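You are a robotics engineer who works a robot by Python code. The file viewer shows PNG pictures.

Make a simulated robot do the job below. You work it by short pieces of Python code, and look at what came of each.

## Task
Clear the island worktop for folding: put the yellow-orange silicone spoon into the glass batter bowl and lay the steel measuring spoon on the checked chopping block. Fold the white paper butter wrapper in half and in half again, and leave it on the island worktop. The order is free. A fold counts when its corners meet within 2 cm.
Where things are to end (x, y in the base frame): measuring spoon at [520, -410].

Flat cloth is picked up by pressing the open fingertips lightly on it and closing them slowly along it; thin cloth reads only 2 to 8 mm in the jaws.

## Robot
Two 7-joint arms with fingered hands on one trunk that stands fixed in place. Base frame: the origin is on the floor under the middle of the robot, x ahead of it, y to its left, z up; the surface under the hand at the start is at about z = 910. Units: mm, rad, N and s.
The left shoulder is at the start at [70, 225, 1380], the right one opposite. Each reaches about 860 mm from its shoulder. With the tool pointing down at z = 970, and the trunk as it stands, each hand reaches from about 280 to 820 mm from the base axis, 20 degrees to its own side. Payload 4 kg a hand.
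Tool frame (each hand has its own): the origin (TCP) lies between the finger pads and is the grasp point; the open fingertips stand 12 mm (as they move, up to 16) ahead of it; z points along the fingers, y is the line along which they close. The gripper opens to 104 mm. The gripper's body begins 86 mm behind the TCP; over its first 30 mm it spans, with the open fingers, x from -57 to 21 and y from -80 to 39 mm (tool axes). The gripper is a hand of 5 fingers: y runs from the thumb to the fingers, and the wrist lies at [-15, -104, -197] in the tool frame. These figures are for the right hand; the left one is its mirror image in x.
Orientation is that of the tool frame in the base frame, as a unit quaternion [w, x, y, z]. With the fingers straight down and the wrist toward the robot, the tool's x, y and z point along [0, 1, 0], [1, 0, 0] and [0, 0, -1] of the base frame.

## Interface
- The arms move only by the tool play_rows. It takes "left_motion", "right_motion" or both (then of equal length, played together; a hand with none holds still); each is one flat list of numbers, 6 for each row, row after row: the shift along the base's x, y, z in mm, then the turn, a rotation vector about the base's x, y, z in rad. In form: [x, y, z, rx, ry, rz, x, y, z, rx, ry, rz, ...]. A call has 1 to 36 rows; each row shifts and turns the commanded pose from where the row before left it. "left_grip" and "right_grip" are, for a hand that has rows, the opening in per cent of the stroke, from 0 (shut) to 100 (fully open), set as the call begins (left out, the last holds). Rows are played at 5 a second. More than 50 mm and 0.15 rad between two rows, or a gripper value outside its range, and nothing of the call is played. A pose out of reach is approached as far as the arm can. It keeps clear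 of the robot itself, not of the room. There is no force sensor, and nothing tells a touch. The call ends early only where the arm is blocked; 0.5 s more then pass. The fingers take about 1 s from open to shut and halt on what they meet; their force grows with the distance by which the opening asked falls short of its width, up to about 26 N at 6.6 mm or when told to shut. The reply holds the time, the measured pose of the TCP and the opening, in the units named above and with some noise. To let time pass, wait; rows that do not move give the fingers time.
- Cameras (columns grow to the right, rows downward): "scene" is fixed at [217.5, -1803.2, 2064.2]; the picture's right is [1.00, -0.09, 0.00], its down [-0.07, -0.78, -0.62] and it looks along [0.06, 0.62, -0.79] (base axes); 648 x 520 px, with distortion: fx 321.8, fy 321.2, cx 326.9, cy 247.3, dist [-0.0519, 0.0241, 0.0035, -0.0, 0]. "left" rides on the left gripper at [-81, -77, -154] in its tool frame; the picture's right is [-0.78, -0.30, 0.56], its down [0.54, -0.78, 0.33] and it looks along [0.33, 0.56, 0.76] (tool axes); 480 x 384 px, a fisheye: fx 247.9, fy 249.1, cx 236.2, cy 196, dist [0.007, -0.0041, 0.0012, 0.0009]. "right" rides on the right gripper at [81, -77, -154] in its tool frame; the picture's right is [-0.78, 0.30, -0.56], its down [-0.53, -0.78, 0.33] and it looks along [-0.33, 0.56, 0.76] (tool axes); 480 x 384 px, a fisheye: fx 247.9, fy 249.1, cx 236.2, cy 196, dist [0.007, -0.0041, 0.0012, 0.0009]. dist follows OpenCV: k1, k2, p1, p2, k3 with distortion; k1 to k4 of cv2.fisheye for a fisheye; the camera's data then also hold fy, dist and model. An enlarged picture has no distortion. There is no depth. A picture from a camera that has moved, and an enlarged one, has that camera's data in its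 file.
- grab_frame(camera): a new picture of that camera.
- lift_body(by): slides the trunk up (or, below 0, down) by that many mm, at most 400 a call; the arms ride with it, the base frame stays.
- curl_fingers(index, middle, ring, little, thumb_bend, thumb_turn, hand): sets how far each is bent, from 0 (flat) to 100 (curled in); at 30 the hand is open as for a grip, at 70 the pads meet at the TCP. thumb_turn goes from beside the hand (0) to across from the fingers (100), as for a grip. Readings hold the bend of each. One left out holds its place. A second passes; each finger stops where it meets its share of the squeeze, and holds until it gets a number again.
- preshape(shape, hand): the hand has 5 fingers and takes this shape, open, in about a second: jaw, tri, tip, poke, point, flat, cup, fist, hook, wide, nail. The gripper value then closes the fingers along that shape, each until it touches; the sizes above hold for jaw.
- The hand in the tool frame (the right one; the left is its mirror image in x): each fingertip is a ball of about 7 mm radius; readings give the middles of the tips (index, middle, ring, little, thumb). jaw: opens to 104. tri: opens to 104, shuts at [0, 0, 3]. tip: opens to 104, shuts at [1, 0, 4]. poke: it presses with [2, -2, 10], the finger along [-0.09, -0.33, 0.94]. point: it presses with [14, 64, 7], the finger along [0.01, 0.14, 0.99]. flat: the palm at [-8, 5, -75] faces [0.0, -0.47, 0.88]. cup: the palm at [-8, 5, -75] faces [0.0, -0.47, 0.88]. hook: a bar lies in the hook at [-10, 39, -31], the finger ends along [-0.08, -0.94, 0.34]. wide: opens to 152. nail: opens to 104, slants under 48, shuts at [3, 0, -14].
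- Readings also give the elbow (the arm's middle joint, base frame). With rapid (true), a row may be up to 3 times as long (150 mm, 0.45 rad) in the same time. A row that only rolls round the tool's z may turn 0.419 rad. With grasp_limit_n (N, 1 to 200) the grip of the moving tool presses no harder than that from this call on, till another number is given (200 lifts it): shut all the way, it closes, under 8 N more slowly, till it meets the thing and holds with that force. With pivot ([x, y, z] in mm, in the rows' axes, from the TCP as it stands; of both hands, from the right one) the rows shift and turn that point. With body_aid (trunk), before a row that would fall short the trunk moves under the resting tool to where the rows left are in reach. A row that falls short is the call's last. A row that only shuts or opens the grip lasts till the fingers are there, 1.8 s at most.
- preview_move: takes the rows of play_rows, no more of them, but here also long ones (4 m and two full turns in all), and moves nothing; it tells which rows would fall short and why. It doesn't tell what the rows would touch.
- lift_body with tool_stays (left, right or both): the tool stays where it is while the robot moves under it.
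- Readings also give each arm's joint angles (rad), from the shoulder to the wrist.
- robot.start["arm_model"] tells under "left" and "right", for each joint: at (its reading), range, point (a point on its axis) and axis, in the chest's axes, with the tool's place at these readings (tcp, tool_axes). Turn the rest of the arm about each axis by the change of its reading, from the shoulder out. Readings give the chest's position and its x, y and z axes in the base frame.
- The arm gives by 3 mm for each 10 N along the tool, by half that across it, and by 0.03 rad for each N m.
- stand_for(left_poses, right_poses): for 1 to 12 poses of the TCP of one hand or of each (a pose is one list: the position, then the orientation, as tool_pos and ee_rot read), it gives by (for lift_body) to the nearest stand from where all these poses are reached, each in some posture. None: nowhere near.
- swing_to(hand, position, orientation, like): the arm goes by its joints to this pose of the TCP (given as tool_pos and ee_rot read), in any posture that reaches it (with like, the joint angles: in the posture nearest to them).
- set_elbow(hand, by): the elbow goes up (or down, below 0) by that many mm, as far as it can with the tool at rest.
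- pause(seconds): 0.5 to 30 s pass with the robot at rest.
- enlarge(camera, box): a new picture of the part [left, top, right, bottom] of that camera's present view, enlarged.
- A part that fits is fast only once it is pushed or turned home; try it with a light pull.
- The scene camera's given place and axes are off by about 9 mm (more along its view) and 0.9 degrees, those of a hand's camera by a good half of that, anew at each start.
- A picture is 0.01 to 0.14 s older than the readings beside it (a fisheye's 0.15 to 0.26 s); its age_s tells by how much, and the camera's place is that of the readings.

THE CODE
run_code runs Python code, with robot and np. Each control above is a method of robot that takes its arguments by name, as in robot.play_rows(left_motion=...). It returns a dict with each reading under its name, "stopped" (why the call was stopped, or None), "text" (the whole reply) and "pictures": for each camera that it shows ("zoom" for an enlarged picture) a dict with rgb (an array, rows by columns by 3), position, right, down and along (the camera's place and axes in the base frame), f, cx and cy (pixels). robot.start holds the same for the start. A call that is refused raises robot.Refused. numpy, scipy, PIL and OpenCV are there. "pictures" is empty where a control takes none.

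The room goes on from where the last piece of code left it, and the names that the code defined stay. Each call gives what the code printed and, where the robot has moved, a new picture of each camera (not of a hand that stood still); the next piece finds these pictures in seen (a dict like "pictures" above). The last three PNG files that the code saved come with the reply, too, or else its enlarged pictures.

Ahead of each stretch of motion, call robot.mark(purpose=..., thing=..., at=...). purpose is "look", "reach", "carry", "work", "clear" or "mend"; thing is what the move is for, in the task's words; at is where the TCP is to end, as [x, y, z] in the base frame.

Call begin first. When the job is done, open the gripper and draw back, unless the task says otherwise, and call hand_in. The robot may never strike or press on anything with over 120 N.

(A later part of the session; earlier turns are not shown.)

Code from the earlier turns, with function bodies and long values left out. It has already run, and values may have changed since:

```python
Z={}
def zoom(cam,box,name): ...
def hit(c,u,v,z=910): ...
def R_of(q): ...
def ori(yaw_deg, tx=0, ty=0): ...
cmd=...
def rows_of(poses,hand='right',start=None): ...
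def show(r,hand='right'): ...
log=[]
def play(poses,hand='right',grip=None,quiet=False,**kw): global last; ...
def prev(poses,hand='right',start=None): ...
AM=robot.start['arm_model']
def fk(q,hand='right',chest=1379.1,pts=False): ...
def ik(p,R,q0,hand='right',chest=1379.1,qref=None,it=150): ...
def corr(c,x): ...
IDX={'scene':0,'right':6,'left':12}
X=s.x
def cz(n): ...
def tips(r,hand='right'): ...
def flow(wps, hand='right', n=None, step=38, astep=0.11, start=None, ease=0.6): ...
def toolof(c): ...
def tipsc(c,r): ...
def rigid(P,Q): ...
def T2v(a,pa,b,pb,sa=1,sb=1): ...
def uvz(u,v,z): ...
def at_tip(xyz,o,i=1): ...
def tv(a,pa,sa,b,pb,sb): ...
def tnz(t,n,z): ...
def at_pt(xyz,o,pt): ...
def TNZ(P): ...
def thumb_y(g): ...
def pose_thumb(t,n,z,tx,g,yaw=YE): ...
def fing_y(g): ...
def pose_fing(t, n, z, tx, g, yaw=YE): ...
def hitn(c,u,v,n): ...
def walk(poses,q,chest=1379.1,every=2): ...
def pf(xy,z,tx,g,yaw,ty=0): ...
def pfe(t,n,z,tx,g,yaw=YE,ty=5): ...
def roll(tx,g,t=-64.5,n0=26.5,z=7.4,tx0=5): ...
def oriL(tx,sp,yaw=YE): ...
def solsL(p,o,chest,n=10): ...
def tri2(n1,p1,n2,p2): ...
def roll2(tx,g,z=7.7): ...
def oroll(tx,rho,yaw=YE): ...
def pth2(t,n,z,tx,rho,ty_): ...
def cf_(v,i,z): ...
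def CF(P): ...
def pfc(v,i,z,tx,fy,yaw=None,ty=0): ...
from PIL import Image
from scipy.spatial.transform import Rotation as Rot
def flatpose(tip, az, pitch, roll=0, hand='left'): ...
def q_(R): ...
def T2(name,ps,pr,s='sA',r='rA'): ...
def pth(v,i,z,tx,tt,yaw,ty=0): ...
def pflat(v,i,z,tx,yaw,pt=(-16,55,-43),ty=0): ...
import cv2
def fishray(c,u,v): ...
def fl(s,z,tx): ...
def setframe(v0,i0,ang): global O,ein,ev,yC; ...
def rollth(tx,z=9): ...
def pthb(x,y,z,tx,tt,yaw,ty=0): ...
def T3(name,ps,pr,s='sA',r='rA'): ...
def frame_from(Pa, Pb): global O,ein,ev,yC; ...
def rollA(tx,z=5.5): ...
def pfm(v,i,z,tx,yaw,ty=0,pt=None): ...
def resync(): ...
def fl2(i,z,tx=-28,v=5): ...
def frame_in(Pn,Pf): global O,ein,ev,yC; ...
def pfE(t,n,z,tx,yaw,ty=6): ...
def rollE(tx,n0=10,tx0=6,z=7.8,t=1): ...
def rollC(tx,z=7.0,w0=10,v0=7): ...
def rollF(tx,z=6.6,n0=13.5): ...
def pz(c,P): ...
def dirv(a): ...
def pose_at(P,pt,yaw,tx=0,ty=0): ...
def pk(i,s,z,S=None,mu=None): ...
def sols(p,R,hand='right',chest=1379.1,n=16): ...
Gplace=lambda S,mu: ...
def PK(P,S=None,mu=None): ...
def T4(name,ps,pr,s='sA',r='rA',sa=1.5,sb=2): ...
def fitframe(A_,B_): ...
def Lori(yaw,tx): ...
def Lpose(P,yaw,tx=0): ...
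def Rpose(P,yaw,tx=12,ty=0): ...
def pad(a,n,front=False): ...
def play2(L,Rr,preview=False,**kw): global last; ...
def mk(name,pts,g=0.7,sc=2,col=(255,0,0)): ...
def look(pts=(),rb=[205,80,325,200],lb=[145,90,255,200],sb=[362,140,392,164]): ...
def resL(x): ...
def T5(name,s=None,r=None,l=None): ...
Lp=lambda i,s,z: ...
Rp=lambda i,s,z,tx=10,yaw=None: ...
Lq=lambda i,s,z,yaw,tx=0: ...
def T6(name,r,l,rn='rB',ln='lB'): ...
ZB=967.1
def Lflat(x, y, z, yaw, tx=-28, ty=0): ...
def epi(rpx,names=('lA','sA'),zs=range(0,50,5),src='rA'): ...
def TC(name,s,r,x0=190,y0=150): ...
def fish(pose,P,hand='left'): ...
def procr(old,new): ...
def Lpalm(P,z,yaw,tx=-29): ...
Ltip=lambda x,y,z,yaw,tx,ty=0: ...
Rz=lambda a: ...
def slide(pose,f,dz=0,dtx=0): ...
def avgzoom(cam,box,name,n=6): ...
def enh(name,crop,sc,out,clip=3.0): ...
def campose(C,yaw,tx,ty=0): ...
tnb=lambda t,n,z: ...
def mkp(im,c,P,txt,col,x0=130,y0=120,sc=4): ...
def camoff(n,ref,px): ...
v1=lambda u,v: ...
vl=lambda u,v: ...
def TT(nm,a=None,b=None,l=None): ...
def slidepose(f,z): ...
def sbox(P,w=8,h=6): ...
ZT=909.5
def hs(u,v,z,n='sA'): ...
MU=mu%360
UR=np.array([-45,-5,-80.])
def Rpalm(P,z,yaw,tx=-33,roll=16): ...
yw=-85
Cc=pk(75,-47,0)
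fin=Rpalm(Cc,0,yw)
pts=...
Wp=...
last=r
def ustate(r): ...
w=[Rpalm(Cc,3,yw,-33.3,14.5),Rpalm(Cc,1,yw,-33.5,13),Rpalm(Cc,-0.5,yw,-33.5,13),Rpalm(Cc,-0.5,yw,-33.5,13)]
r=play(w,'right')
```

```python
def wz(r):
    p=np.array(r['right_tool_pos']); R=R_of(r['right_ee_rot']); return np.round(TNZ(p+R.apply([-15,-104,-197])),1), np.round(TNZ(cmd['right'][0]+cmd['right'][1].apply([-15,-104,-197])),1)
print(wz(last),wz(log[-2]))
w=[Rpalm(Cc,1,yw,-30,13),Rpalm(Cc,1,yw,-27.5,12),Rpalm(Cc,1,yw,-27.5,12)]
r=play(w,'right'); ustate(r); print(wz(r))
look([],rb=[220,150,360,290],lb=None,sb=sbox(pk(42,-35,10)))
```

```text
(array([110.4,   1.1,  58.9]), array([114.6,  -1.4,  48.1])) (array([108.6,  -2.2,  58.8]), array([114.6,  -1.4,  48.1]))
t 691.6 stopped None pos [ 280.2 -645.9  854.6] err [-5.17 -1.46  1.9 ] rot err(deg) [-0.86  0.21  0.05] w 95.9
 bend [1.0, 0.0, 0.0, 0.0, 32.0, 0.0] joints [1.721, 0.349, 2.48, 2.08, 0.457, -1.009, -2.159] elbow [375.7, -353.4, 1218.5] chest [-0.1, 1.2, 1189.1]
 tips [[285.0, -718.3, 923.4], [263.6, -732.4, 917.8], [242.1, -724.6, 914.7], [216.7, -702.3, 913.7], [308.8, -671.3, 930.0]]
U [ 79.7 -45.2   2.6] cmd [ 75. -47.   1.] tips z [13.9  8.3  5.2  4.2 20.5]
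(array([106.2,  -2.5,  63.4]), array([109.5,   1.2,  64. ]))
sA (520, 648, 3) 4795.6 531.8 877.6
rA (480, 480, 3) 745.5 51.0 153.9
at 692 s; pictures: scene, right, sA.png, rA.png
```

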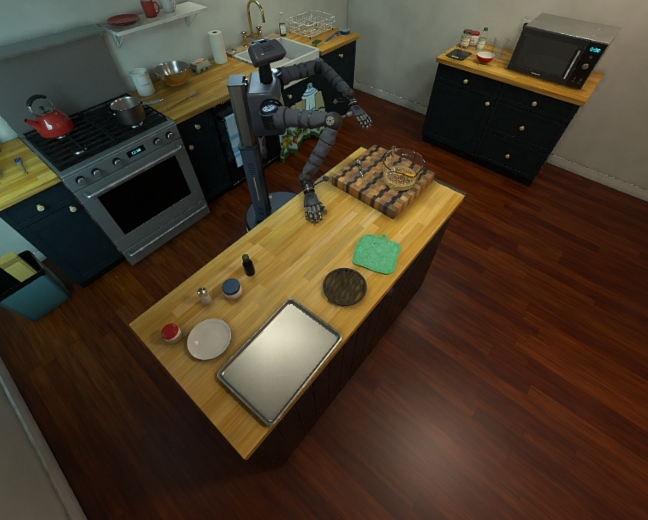

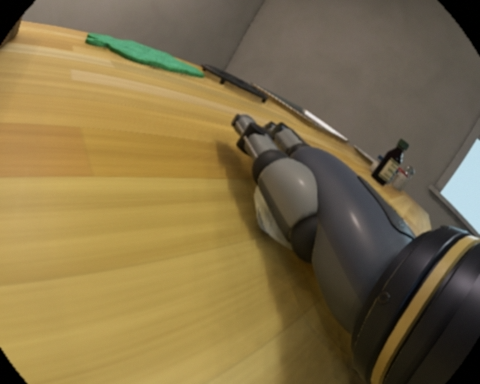

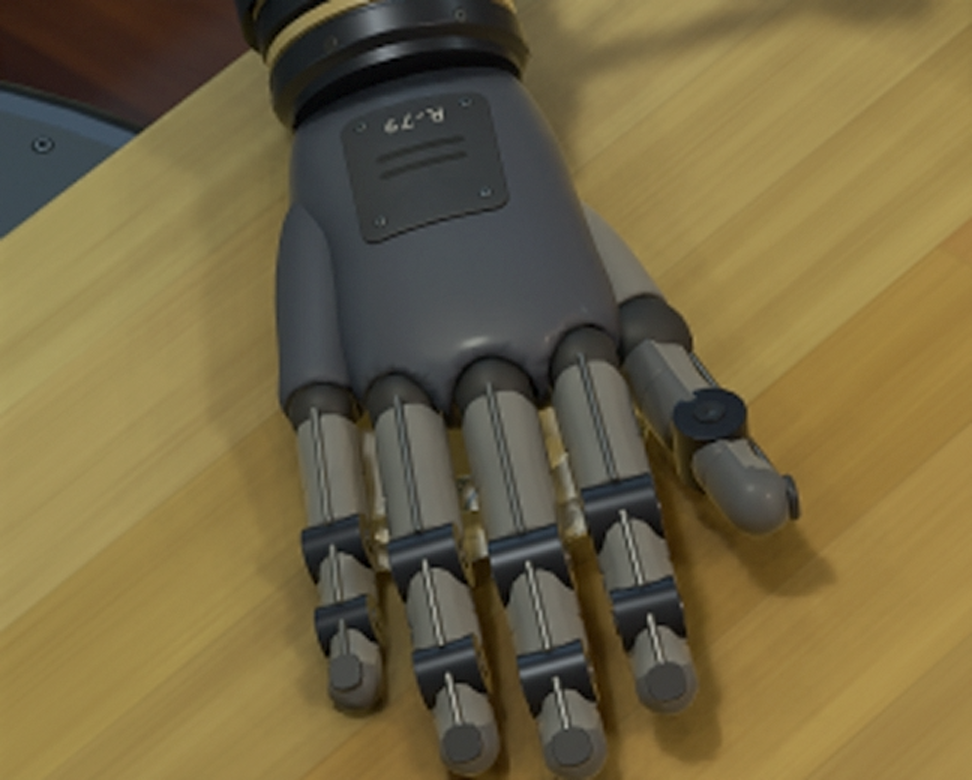

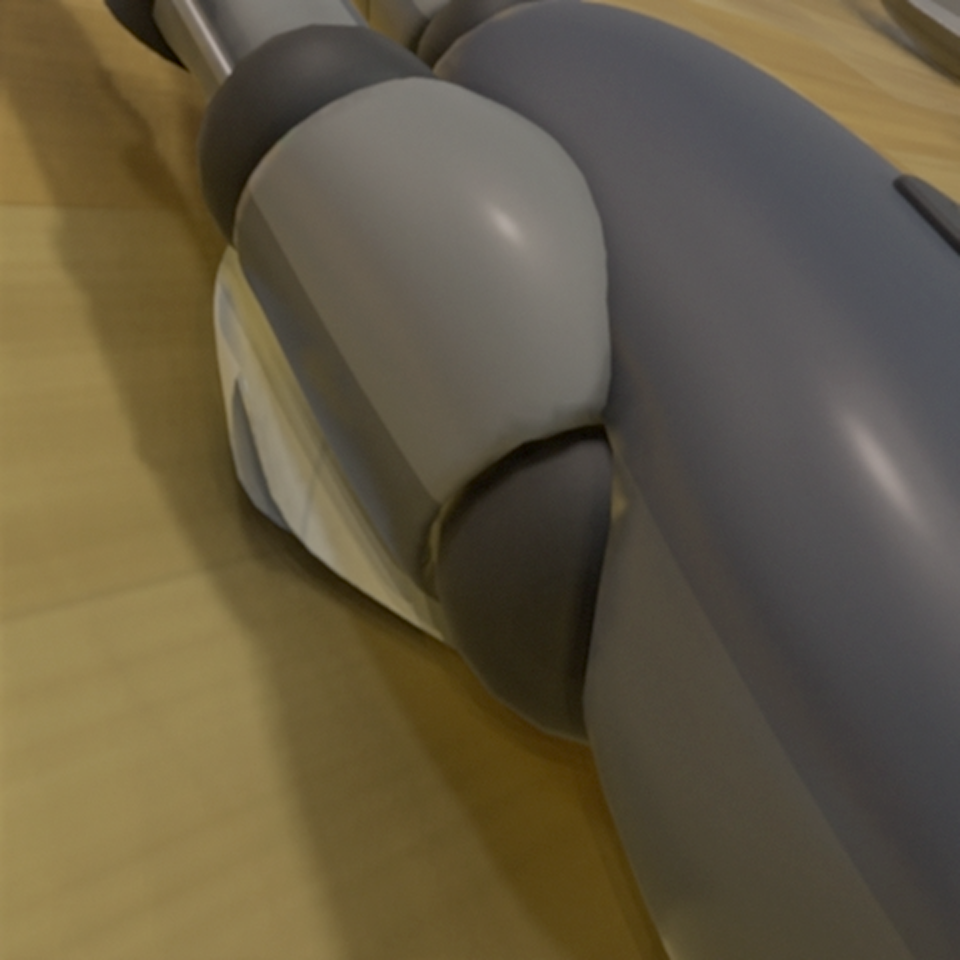

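```python
r=robot.pause(seconds=25); last=r; ustate(r); print(wz(r))
C=pk(72,-42,0)+235*dirv(MU-12); C[2]=ZT+100
for yaw in (MU-192,MU-200,MU-210):
    vp=campose(C,yaw,-30); print(round(yaw),fish(vp,pk(72,-42,10),'right'),np.round(PK(vp[0]+vp[1].apply((12.8,96,-23.6)))),np.round(TNZ(vp[0]+vp[1].apply([-15,-104,-197]))))
    rr=robot.preview_move(right_motion=rows_of([Rpalm(Cc,50,yw,-28,10),vp])); print(rr['text'][:200])
```

```text
U [ 78.7 -45.3   5.4] cmd [ 75. -47.   1.] tips z [17.7 12.4  8.5  4.7 23.5]
(array([107.7,  -1.8,  64.4]), array([109.5,   1.2,  64. ]))
-25 [174. 136.] [106.  21.  74.] [-184. -125.  124.]
every row is in reach
right fingertips at the last pose, as now bent (base frame): [[175.0, -669.0, 984.0], [176.0, -695.0, 984.0], [158.0, -711.0, 984.0], [126.0, -721.0, 983.0], [147.0, -624.0, 983.
-33 [147. 119.] [123.  47.  74.] [-182. -140.  124.]
every row is in reach
right fingertips at the last pose, as now bent (base frame): [[152.0, -691.0, 984.0], [149.0, -717.0, 984.0], [129.0, -730.0, 984.0], [97.0, -735.0, 983.0], [130.0, -642.0, 983.0
-43 [112.  99.] [150.  76.  74.] [-176. -157.  124.]
every row is in reach
right fingertips at the last pose, as now bent (base frame): [[120.0, -713.0, 984.0], [112.0, -738.0, 984.0], [91.0, -747.0, 984.0], [57.0, -746.0, 983.0], [107.0, -661.0, 983.0]
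at 717 s; pictures: scene
```

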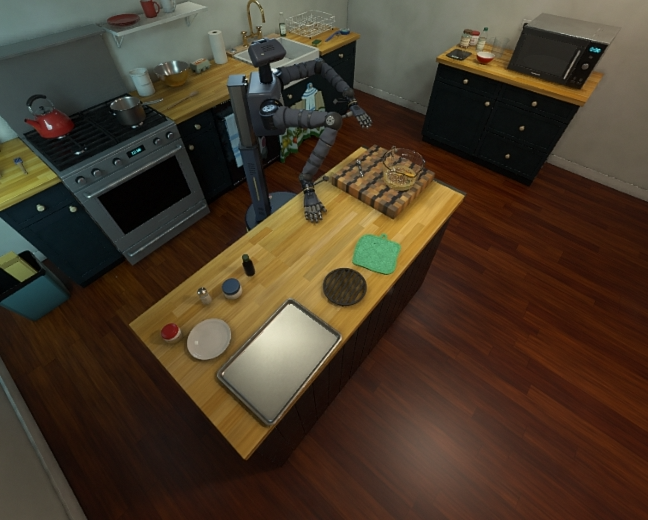

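```python
C=pk(72,-42,0)+235*dirv(138); C[2]=ZT+88; vp=campose(C,-47,-29)
print(fish(vp,pk(72,-42,10),'right'),np.round(PK(vp[0]+vp[1].apply((12.8,96,-23.6)))),np.round(PK(vp[0]+vp[1].apply((-8,5,-75)))),np.round(TNZ(vp[0]+vp[1].apply([-15,-104,-197]))))
W=[Rpalm(Cc,6,yw,-27.5,12),Rpalm(Cc,13,yw,-27.5,12),Rpalm(Cc,23,yw,-27.5,12),Rpalm(Cc,36,yw,-28,11)]
W+=flow([Rpalm(Cc+[-25,10,0],54,-76,-28,6),vp],'right',step=28,astep=0.11,start=W[-1])
r=robot.preview_move(right_motion=rows_of(W)); print(len(W),r['text'][:200])
if 'every row' in r['text']:
    robot.mark(purpose='clear',thing='white paper butter wrapper',at=[float(v) for v in vp[0]])
    r=play(W,'right')
    u,v=fish(cmd['right'],pk(55,-40,10),'right'); print(u,v)
    look([],rb=[int(u-45),int(v-45),int(u+45),int(v+45)],lb=None,sb=sbox(pk(42,-35,10)))
```

```text
[166. 112.] [138.  21.  58.] [236. -21.  59.] [-105. -178.  113.]
14 every row is in reach
right fingertips at the last pose, as now bent (base frame): [[144.0, -662.0, 968.0], [135.0, -686.0, 968.0], [112.0, -694.0, 968.0], [79.0, -691.0, 968.0], [134.0, -609.0, 968.0
t 720.5 stopped None pos [  86.6 -616.9  899.5] err [-1.87 -1.19 -0.64] rot err(deg) [-0.1  -0.12  0.28] w 95.9
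 bend [1.0, 0.0, 0.0, 0.0, 32.0, 0.0] joints [1.63, 1.098, 2.171, 2.155, -0.578, -2.014, -2.569] elbow [206.2, -527.1, 1189.0] chest [0.2, -0.4, 1192.1]
 tips [[144.5, -660.6, 968.3], [135.9, -685.4, 967.5], [113.8, -694.1, 967.8], [80.1, -690.2, 968.2], [134.8, -608.5, 968.4]]
164.0 105.0
sA (520, 648, 3) 4795.6 531.8 877.6
rA (480, 480, 3) 1008.9 585.6 668.9
at 721 s; pictures: scene, right, sA.png, rA.png
```

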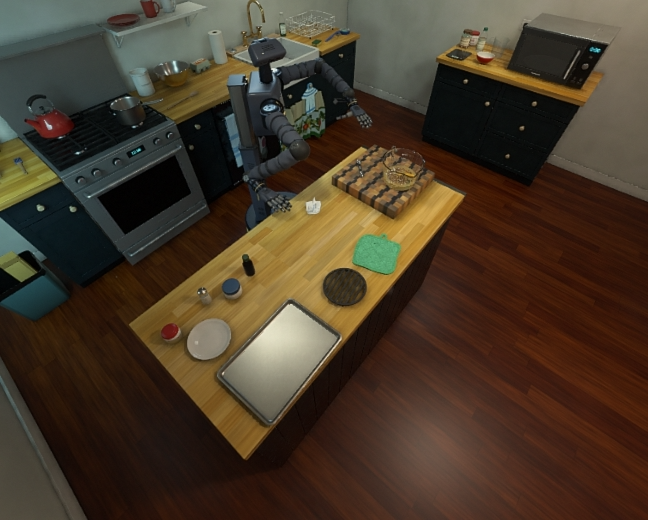

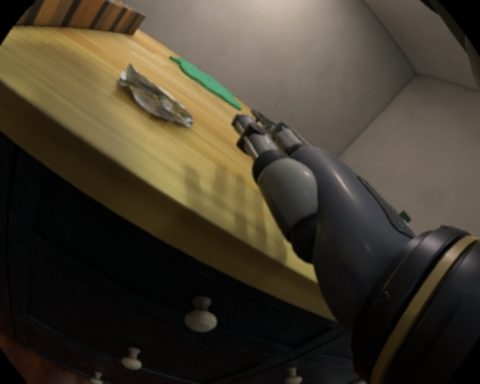

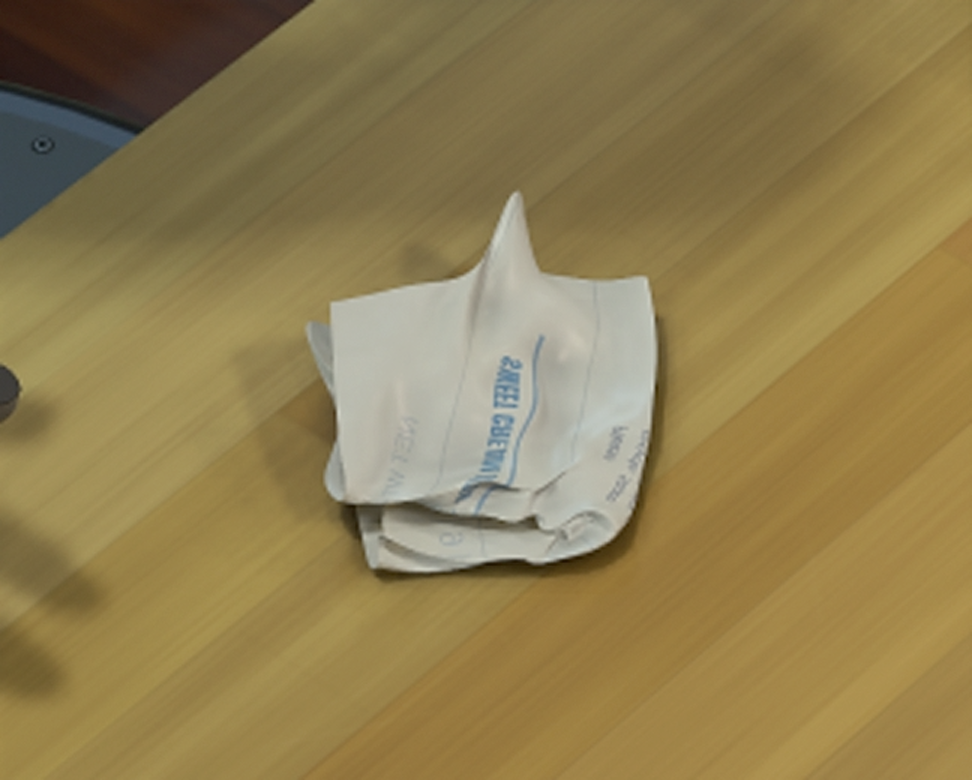

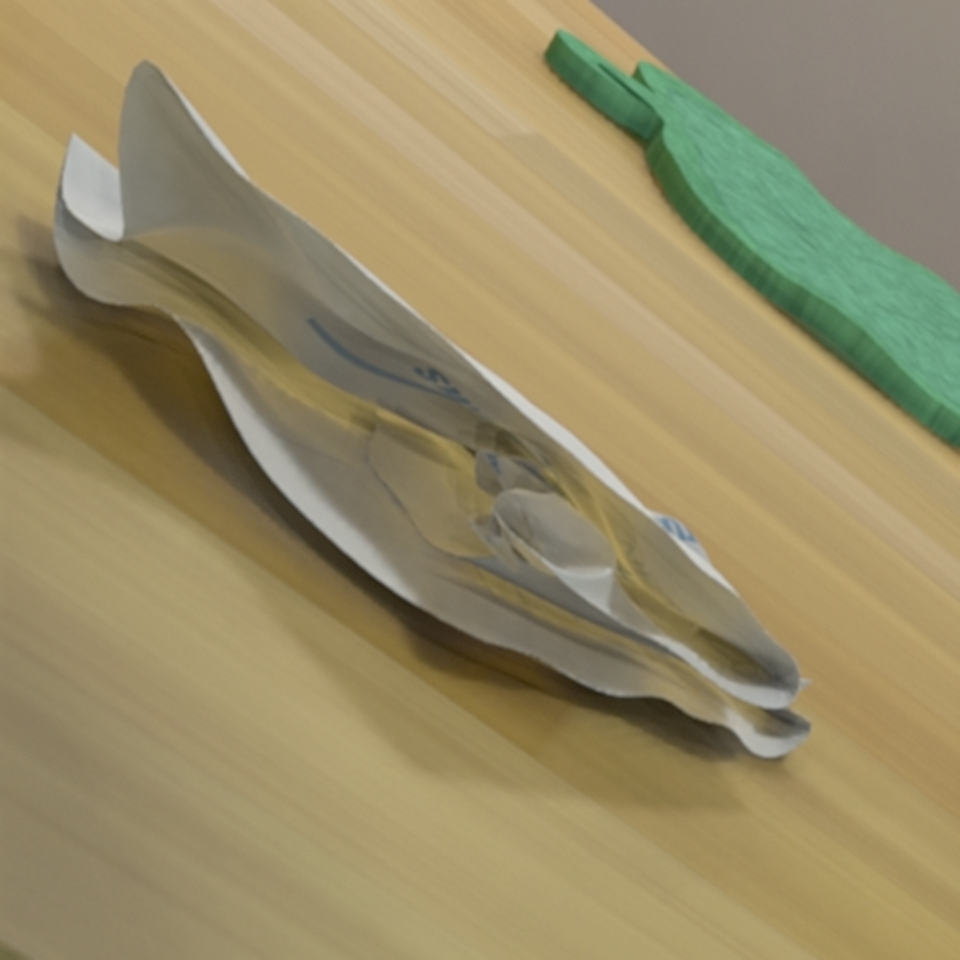

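```python
SW=T5('SW',s=(646,277),r=(73,134)); L_=T5('L',s=(516,191),r=(145,61)); c2_=T5('c2',s=(373,569),r=(775,757)); T5('toproot',s=(335,498),r=(785,708))
cs=cz('sA'); cr=cz('rA')
im=np.array(Image.open('rA.png'))
for k,(px,col) in enumerate([((331,301),(255,0,0)),((309,323),(0,0,255))]):
    for zz in range(10,42,4):
        P=hit(cs,px[0]/1.5,px[1]/1.5,ZT+zz); u,v=pz(cr,P)*2; cv2.circle(im,(int(u),int(v)),2,col,-1); cv2.putText(im,str(zz),(int(u)+3,int(v)-3),0,0.4,col,1)
Image.fromarray(im).save('rD.png')
u,v=fish(cmd['right'],pk(72,-42,12),'right')
z=avgzoom('right',[int(u-15),int(v-17),int(u+15),int(v+13)],'rB',6); enh('rB',(60,60,420,420),960/360,'rC')
```

```text
SW [ 290.  -589.8  923.4] pk [ 14.5 -79.9  13.9] [1.7 1.7]
L [ 261.7 -578.4  941.8] pk [ 44.7 -84.7  32.3] [1.7 1.7]
c2 [ 223.5 -665.2  911.2] pk [62.4  8.5  1.7] [1.5 1.5]
toproot [ 216.1 -653.1  921.8] pk [72.4 -1.7 12.3] [1.3 1.3]
at 721 s; pictures: rD.png, rC.png
```

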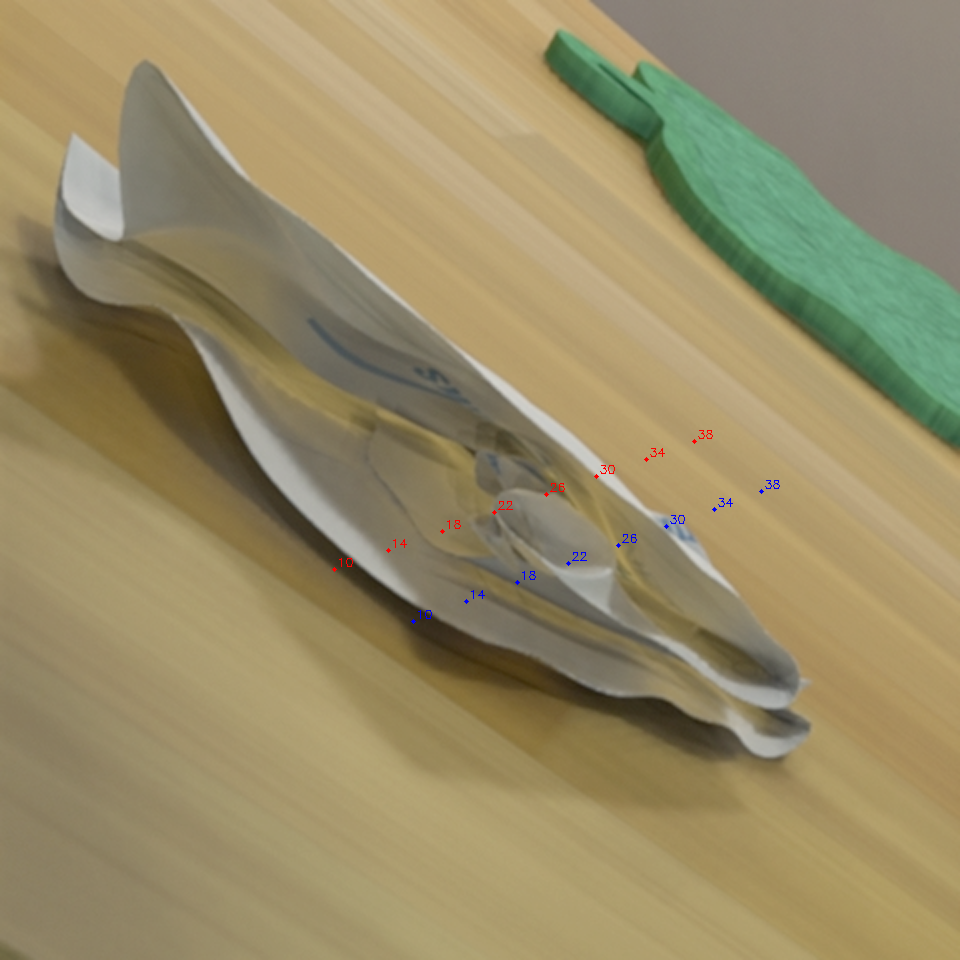

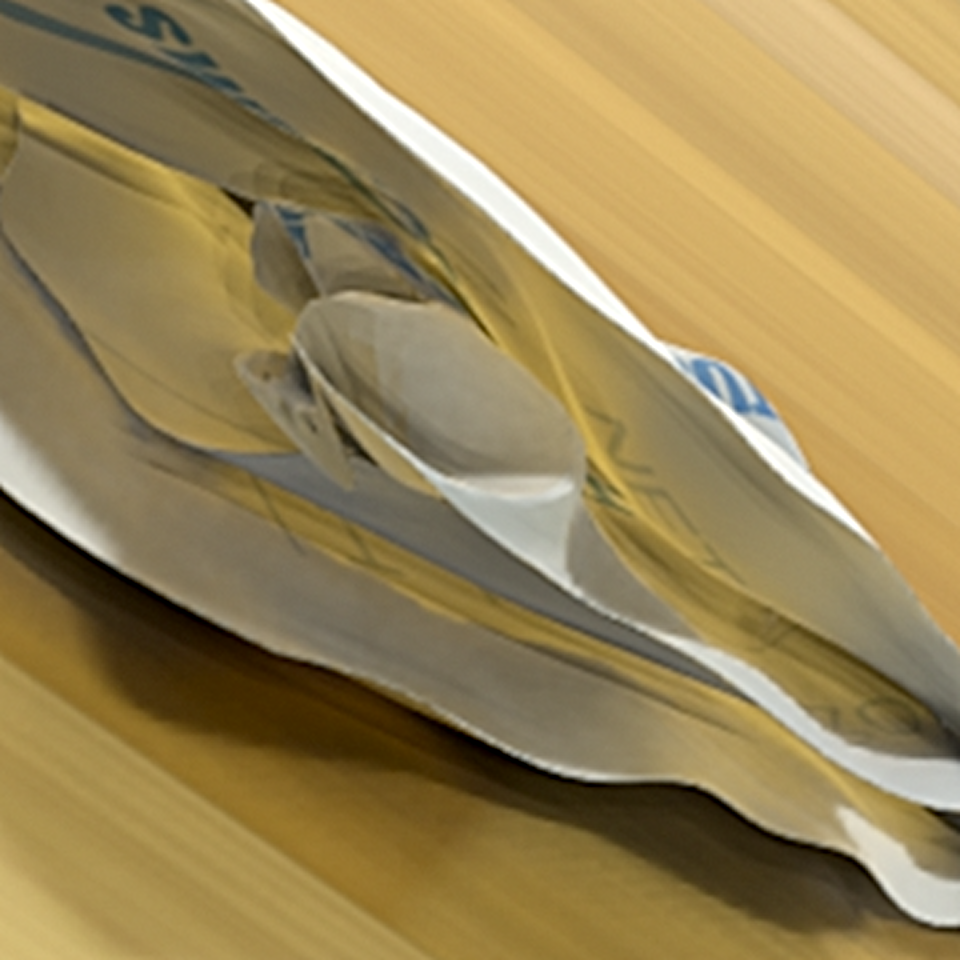

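```python
import inspect
C=pk(45,-35,10)
print(sbox(C,16,12))
sb=sbox(C,16,12)
print(fish(cmd['right'],C,'right'))
avgzoom('scene',sb,'sA',6); enh('sA',[0,0,Z['sA']['rgb'].shape[1],Z['sA']['rgb'].shape[0]],1.5,'sA')
avgzoom('right',[104,50,224,160],'rA',4); enh('rA',[0,0,Z['rA']['rgb'].shape[1],Z['rA']['rgb'].shape[0]],2,'rA')
f=robot.grab_frame(camera='right')['pictures']['right']; Image.fromarray(f['rgb']).resize((960,768)).save('rfull.png')
print(Z['sA']['rgb'].shape,Z['rA']['rgb'].shape)
```

```text
[296, 194, 328, 218]
[166. 102.]
(520, 648, 3) (480, 480, 3)
at 721 s; pictures: sA.png, rA.png, rfull.png
```

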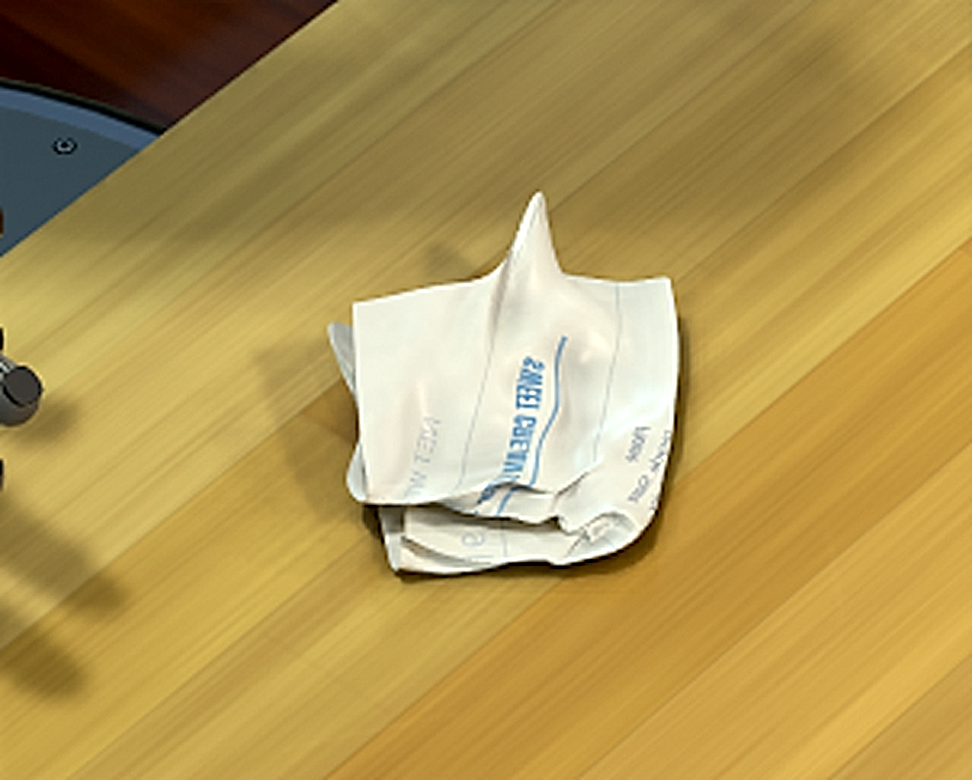

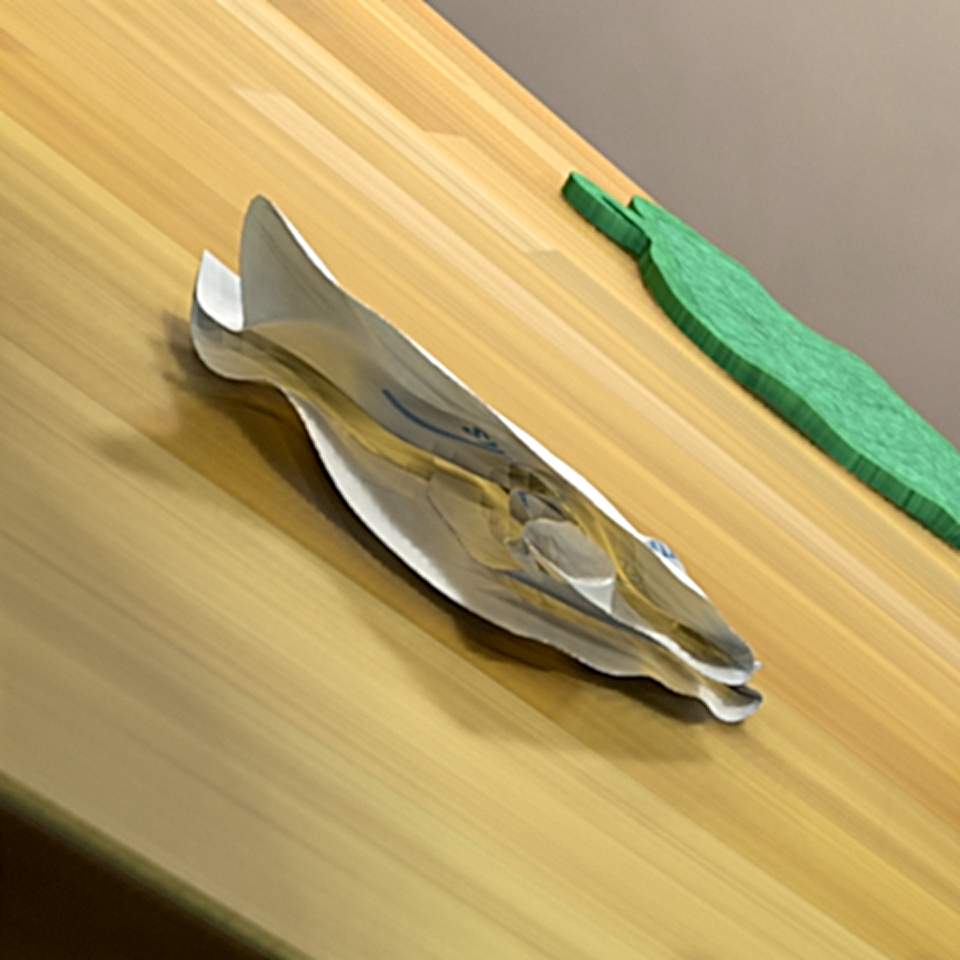

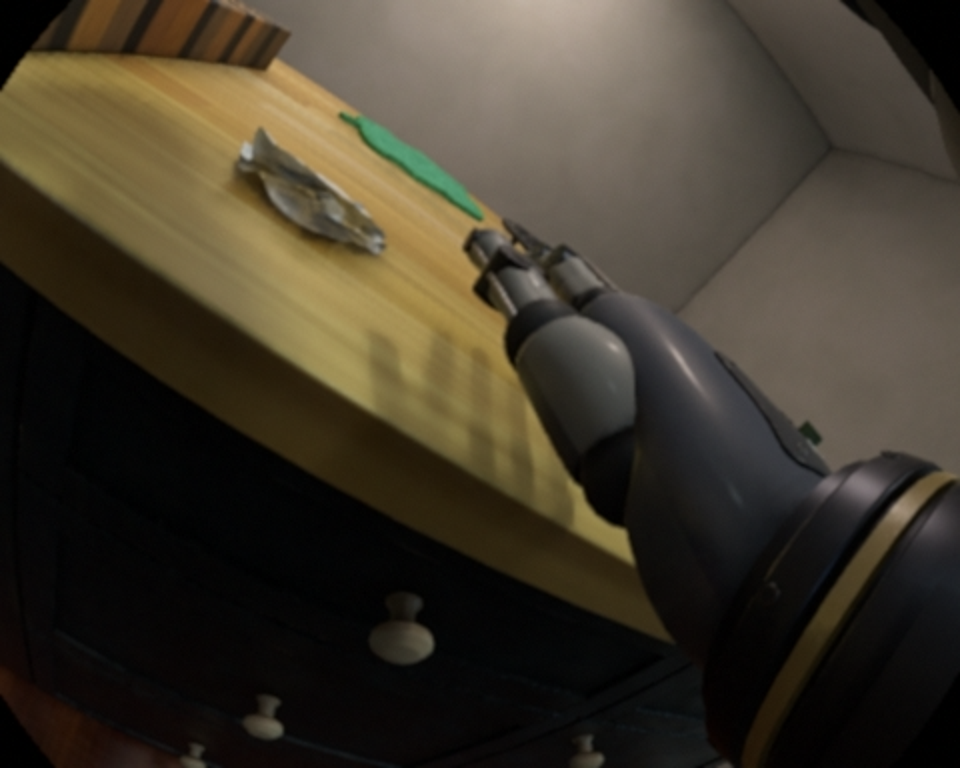

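```python
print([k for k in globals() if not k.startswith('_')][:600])
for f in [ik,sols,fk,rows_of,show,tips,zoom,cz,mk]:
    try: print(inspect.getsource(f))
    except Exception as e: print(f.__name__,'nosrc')
print(len(log))
for r in log[-45:]:
    out=[r['time']]
    for h in ['left','right']:
        p=np.array(r[h+'_tool_pos']); R=R_of(r[h+'_ee_rot']); s=1 if h=='right' else -1
        pp=p+R.apply([-8*s,5,-75]); u=R.apply([0,.88,.47]); x=R.apply([1,0,0])
        out+= [h[0],np.round(TNZ(pp),0),round(np.degrees(np.arctan2(u[1],u[0]))),round(np.degrees(np.arcsin(u[2])),1),round(np.degrees(np.arcsin(x[2])),1)]
    print(*out)
```

```text
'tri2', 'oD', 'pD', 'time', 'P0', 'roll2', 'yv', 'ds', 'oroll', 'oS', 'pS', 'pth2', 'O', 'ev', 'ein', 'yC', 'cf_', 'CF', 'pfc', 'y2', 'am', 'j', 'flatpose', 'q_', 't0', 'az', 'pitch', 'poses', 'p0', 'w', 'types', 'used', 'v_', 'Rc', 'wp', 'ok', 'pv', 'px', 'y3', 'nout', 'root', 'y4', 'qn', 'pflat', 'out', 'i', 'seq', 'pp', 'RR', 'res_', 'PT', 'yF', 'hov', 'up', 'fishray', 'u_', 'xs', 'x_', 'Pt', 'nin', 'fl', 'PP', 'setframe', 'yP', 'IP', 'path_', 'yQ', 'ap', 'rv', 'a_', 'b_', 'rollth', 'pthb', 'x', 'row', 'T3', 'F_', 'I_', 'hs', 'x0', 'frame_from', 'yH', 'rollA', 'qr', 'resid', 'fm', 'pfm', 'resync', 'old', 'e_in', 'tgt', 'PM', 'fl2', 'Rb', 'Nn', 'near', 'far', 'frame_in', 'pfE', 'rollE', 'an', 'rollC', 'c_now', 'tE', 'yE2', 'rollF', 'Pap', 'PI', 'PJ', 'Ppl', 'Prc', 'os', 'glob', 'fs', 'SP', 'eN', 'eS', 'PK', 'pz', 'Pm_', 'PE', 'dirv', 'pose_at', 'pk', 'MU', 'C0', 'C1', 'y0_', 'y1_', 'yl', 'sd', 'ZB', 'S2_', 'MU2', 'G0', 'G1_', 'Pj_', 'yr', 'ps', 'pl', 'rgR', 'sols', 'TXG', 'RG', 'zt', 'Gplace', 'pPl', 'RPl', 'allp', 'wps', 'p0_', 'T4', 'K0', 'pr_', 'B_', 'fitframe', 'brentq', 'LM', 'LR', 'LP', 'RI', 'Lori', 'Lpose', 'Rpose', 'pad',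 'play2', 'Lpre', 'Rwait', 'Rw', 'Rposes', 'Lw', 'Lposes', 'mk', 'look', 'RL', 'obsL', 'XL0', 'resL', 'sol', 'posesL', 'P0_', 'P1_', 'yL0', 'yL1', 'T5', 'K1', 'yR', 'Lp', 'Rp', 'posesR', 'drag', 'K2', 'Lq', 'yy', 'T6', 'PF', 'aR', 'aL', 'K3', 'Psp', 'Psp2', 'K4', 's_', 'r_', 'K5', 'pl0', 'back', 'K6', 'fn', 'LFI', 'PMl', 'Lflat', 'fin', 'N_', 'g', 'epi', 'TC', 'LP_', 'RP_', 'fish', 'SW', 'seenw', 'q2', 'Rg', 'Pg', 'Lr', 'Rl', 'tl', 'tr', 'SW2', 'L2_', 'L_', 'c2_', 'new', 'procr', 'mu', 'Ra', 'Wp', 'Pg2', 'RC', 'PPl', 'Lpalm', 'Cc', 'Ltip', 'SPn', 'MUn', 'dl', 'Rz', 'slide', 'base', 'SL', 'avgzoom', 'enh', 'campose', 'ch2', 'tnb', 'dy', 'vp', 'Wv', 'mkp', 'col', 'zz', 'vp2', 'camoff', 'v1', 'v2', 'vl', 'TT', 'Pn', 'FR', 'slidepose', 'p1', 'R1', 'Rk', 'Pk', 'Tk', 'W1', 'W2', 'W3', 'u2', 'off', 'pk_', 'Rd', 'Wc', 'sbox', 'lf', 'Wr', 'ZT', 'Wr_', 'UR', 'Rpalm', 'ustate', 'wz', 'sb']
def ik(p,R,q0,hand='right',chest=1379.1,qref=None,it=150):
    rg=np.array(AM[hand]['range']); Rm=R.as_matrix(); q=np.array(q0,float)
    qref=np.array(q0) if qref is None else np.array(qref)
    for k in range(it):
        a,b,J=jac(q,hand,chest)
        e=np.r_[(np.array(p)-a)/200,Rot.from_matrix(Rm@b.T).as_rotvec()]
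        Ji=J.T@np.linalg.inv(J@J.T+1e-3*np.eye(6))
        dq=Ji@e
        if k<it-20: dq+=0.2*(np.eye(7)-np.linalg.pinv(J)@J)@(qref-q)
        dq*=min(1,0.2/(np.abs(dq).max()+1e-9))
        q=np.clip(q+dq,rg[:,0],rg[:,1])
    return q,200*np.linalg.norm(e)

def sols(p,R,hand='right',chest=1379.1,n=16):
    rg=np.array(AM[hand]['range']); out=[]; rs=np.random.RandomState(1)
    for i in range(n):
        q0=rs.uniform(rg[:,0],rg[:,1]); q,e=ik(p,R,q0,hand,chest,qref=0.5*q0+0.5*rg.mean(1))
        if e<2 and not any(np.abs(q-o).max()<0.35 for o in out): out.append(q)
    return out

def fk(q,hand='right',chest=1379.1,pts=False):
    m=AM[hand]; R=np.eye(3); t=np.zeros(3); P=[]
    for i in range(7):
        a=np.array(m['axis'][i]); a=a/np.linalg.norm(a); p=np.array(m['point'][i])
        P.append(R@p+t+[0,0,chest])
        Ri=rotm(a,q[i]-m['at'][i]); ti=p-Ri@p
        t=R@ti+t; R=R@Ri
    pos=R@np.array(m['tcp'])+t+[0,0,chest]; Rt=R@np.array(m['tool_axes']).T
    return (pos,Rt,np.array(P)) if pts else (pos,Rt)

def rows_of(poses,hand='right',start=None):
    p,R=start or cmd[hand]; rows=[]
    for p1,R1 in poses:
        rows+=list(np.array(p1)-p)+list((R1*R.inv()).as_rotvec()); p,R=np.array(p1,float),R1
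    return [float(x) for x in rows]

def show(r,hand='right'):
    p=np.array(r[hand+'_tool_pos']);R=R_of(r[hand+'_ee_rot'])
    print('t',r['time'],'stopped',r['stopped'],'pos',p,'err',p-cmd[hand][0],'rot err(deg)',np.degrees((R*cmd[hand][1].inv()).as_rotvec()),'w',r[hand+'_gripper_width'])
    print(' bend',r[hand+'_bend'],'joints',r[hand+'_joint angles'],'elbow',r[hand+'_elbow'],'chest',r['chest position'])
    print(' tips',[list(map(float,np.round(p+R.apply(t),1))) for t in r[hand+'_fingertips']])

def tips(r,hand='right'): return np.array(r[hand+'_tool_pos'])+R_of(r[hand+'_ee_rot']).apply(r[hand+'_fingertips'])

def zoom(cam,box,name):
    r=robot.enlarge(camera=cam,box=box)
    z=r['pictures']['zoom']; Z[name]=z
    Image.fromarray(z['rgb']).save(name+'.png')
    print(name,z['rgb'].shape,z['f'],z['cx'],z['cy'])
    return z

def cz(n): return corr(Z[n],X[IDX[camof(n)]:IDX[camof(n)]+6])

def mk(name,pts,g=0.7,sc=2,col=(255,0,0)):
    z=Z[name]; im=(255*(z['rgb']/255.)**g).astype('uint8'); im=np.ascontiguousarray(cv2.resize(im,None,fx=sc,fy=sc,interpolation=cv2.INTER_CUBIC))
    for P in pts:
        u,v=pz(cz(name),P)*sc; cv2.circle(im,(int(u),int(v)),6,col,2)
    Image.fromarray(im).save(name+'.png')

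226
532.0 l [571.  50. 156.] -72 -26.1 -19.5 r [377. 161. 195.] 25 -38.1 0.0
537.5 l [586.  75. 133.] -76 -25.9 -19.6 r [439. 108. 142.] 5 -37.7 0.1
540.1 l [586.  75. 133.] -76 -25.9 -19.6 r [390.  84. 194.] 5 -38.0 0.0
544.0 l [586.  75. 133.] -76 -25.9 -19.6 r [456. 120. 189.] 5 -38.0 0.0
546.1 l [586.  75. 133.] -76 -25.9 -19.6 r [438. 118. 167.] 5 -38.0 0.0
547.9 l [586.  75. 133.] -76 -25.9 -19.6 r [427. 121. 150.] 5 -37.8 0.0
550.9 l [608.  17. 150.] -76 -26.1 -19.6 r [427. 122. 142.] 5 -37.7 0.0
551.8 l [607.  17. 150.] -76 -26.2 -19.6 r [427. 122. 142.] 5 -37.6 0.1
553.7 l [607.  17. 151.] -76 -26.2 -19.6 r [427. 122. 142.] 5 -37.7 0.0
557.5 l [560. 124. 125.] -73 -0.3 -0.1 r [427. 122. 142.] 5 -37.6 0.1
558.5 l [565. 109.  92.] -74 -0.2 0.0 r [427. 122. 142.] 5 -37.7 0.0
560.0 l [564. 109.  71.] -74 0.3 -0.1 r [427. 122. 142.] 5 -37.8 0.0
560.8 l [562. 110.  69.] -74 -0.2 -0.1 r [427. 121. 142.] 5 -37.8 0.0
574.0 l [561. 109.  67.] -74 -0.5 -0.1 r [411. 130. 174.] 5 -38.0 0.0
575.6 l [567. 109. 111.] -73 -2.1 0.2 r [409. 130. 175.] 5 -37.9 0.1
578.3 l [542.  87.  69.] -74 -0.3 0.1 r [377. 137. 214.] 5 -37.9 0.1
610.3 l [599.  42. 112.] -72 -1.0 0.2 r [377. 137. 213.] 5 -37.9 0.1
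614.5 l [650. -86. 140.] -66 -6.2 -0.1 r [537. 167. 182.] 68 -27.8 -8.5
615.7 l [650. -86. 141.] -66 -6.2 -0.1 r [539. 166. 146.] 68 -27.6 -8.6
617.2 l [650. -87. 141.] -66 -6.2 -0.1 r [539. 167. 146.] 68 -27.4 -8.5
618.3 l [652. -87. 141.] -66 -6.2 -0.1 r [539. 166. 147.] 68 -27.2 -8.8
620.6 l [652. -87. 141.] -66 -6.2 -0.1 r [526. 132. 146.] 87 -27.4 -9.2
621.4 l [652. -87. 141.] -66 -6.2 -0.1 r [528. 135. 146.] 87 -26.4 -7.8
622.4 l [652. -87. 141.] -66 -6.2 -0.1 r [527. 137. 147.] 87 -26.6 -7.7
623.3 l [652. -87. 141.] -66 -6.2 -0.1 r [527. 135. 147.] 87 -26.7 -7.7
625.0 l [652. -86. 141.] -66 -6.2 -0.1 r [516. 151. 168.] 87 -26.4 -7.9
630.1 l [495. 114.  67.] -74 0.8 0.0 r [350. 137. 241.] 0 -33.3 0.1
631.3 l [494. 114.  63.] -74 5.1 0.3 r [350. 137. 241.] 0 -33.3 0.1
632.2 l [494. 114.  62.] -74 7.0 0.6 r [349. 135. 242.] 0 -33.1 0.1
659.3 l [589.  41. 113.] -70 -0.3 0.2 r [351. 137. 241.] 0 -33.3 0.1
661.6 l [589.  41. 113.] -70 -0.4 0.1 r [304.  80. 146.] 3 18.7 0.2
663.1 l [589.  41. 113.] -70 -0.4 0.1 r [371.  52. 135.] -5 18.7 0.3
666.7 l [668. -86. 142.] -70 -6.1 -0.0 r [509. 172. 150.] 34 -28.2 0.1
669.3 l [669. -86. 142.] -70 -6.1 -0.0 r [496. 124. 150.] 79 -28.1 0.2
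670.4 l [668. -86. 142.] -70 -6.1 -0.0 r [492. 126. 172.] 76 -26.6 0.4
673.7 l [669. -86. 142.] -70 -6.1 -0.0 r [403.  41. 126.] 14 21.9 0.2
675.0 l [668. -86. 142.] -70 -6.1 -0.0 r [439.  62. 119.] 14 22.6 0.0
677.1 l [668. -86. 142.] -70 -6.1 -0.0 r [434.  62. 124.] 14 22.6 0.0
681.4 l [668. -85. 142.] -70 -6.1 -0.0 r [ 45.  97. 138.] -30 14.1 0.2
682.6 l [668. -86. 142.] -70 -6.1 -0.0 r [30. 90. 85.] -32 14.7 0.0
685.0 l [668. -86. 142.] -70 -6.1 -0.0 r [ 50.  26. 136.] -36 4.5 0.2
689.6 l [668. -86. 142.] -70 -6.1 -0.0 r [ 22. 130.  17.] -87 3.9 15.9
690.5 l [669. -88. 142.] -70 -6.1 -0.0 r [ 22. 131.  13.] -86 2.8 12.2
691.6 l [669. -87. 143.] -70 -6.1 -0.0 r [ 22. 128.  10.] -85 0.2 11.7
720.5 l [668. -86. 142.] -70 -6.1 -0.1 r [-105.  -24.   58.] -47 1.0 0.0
at 721 s; pictures: none, as the robot has not moved
```

```python
print(ZB,ZT)
p,R=np.array(last['right_tool_pos']),R_of(last['right_ee_rot'])
U_=np.array([0,.8829,.4695]); W_=np.array([0,-.4695,.8829]); X_=np.array([1.,0,0]); PALM=np.array([-8,5,-75.])
def hp(x,u,w): return PALM+X_*x+U_*u+W_*w   # relative to the palm point
Pc=p+R.apply(PALM)
b=sbox(Pc,40,32); print(b)
avgzoom('scene',b,'sH',4)
z=Z['sH']; im=(255*(np.clip(z['rgb'],0,255)/255.)**0.6).astype('uint8'); im=np.ascontiguousarray(cv2.resize(im,None,fx=1.6,fy=1.6,interpolation=cv2.INTER_CUBIC))
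c=corr(z,X[IDX['scene']:IDX['scene']+6])
for x in [-50,0,30]:
    for u in range(-100,121,20):
        a=pz(c,p+R.apply(hp(x,u,0)))*1.6; cv2.circle(im,(int(a[0]),int(a[1])),3,(255,0,0) if u else (0,255,0),-1)
Image.fromarray(im).save('sH.png')
f=robot.grab_frame(camera='right')['pictures']['right']
im=(255*(f['rgb']/255.)**0.6).astype('uint8'); im=np.ascontiguousarray(cv2.resize(im,None,fx=2.5,fy=2.5,interpolation=cv2.INTER_CUBIC))
for x,col in [(0,(255,0,0)),(30,(0,255,0))]:
    for u in range(-100,121,20):
        for w in [0,15]:
            a=fish((p,R),p+R.apply(hp(x,u,w)),'right')*2.5; cv2.circle(im,(int(a[0]),int(a[1])),4 if w==0 else 2,col,-1)
Image.fromarray(im).save('rH.png')
```

```text
967.1 909.5
[233, 166, 313, 230]
at 721 s; pictures: sH.png, rH.png
```

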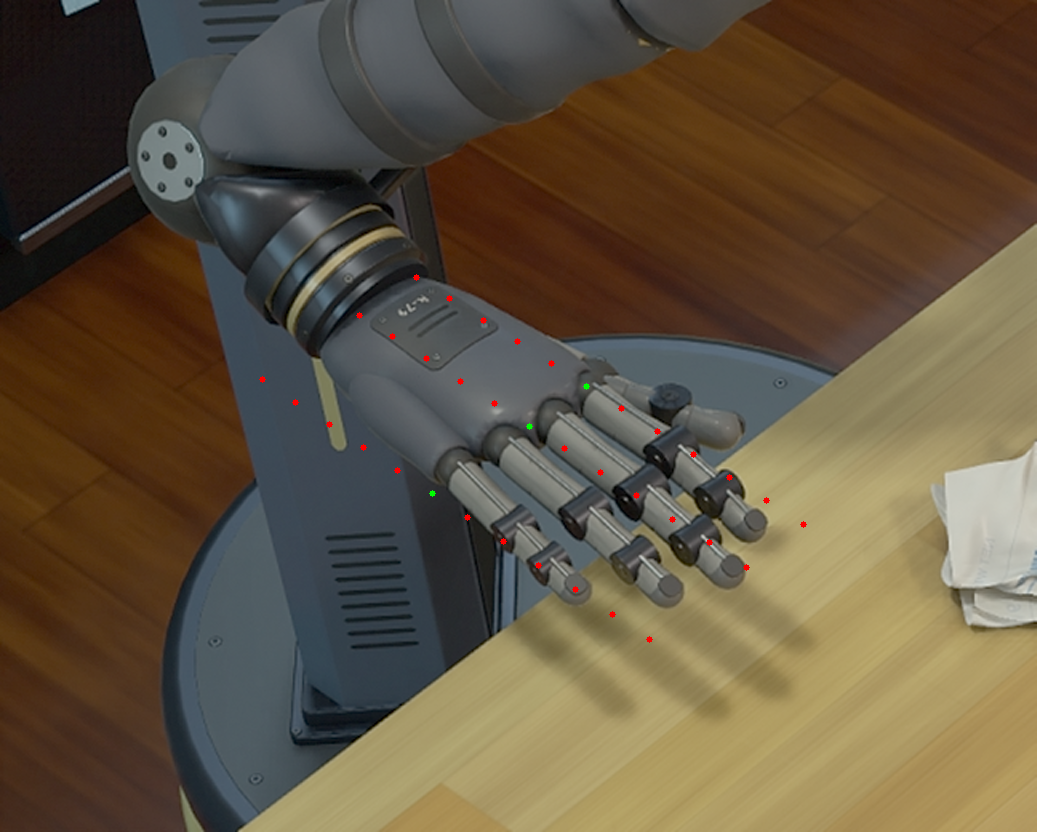

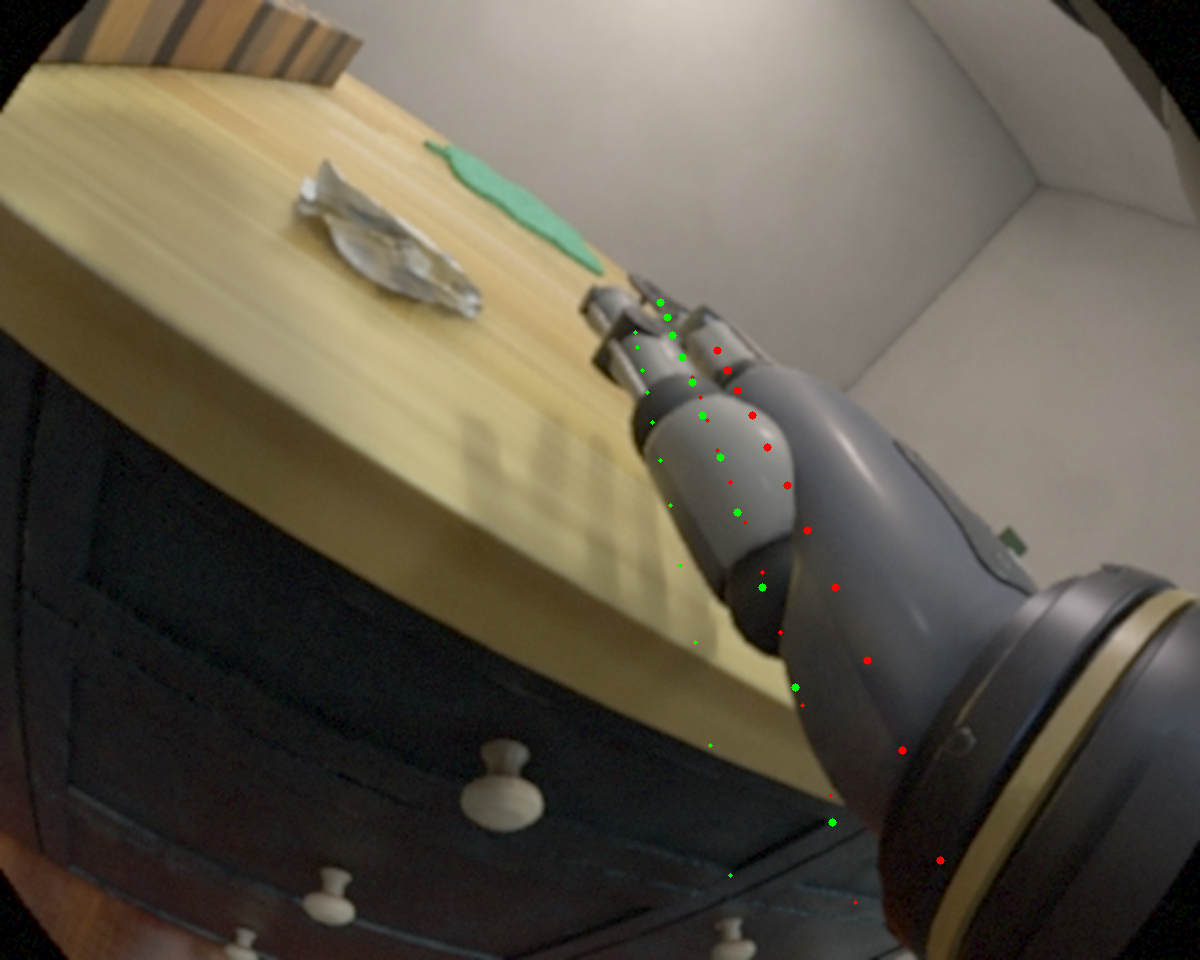

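```python
C=pk(45,-35,10)
print(fish(cmd['left'],C,'left'))
f=robot.grab_frame(camera='left')['pictures']['left']
im=(255*(f['rgb']/255.)**0.6).astype('uint8'); Image.fromarray(im).resize((960,768)).save('lfull.png')
u,v=fish(cmd['left'],C,'left')
try:
    avgzoom('left',[int(u-25),max(0,int(v-22)),int(u+25),max(0,int(v-22))+44],'lA',6); enh('lA',[0,0,Z['lA']['rgb'].shape[1],Z['lA']['rgb'].shape[0]],2,'lA')
except Exception as e: print(e)
print(AM['right']['range'])
```

```text
[393.  10.]
[[-1.15192, 2.96706], [-0.40143, 2.56563], [-2.56563, 2.56563], [0.03491, 2.51327], [-2.86234, 2.86234], [-2.00713, 2.00713], [-3.00197, 3.00197]]
at 721 s; pictures: lfull.png, lA.png
```

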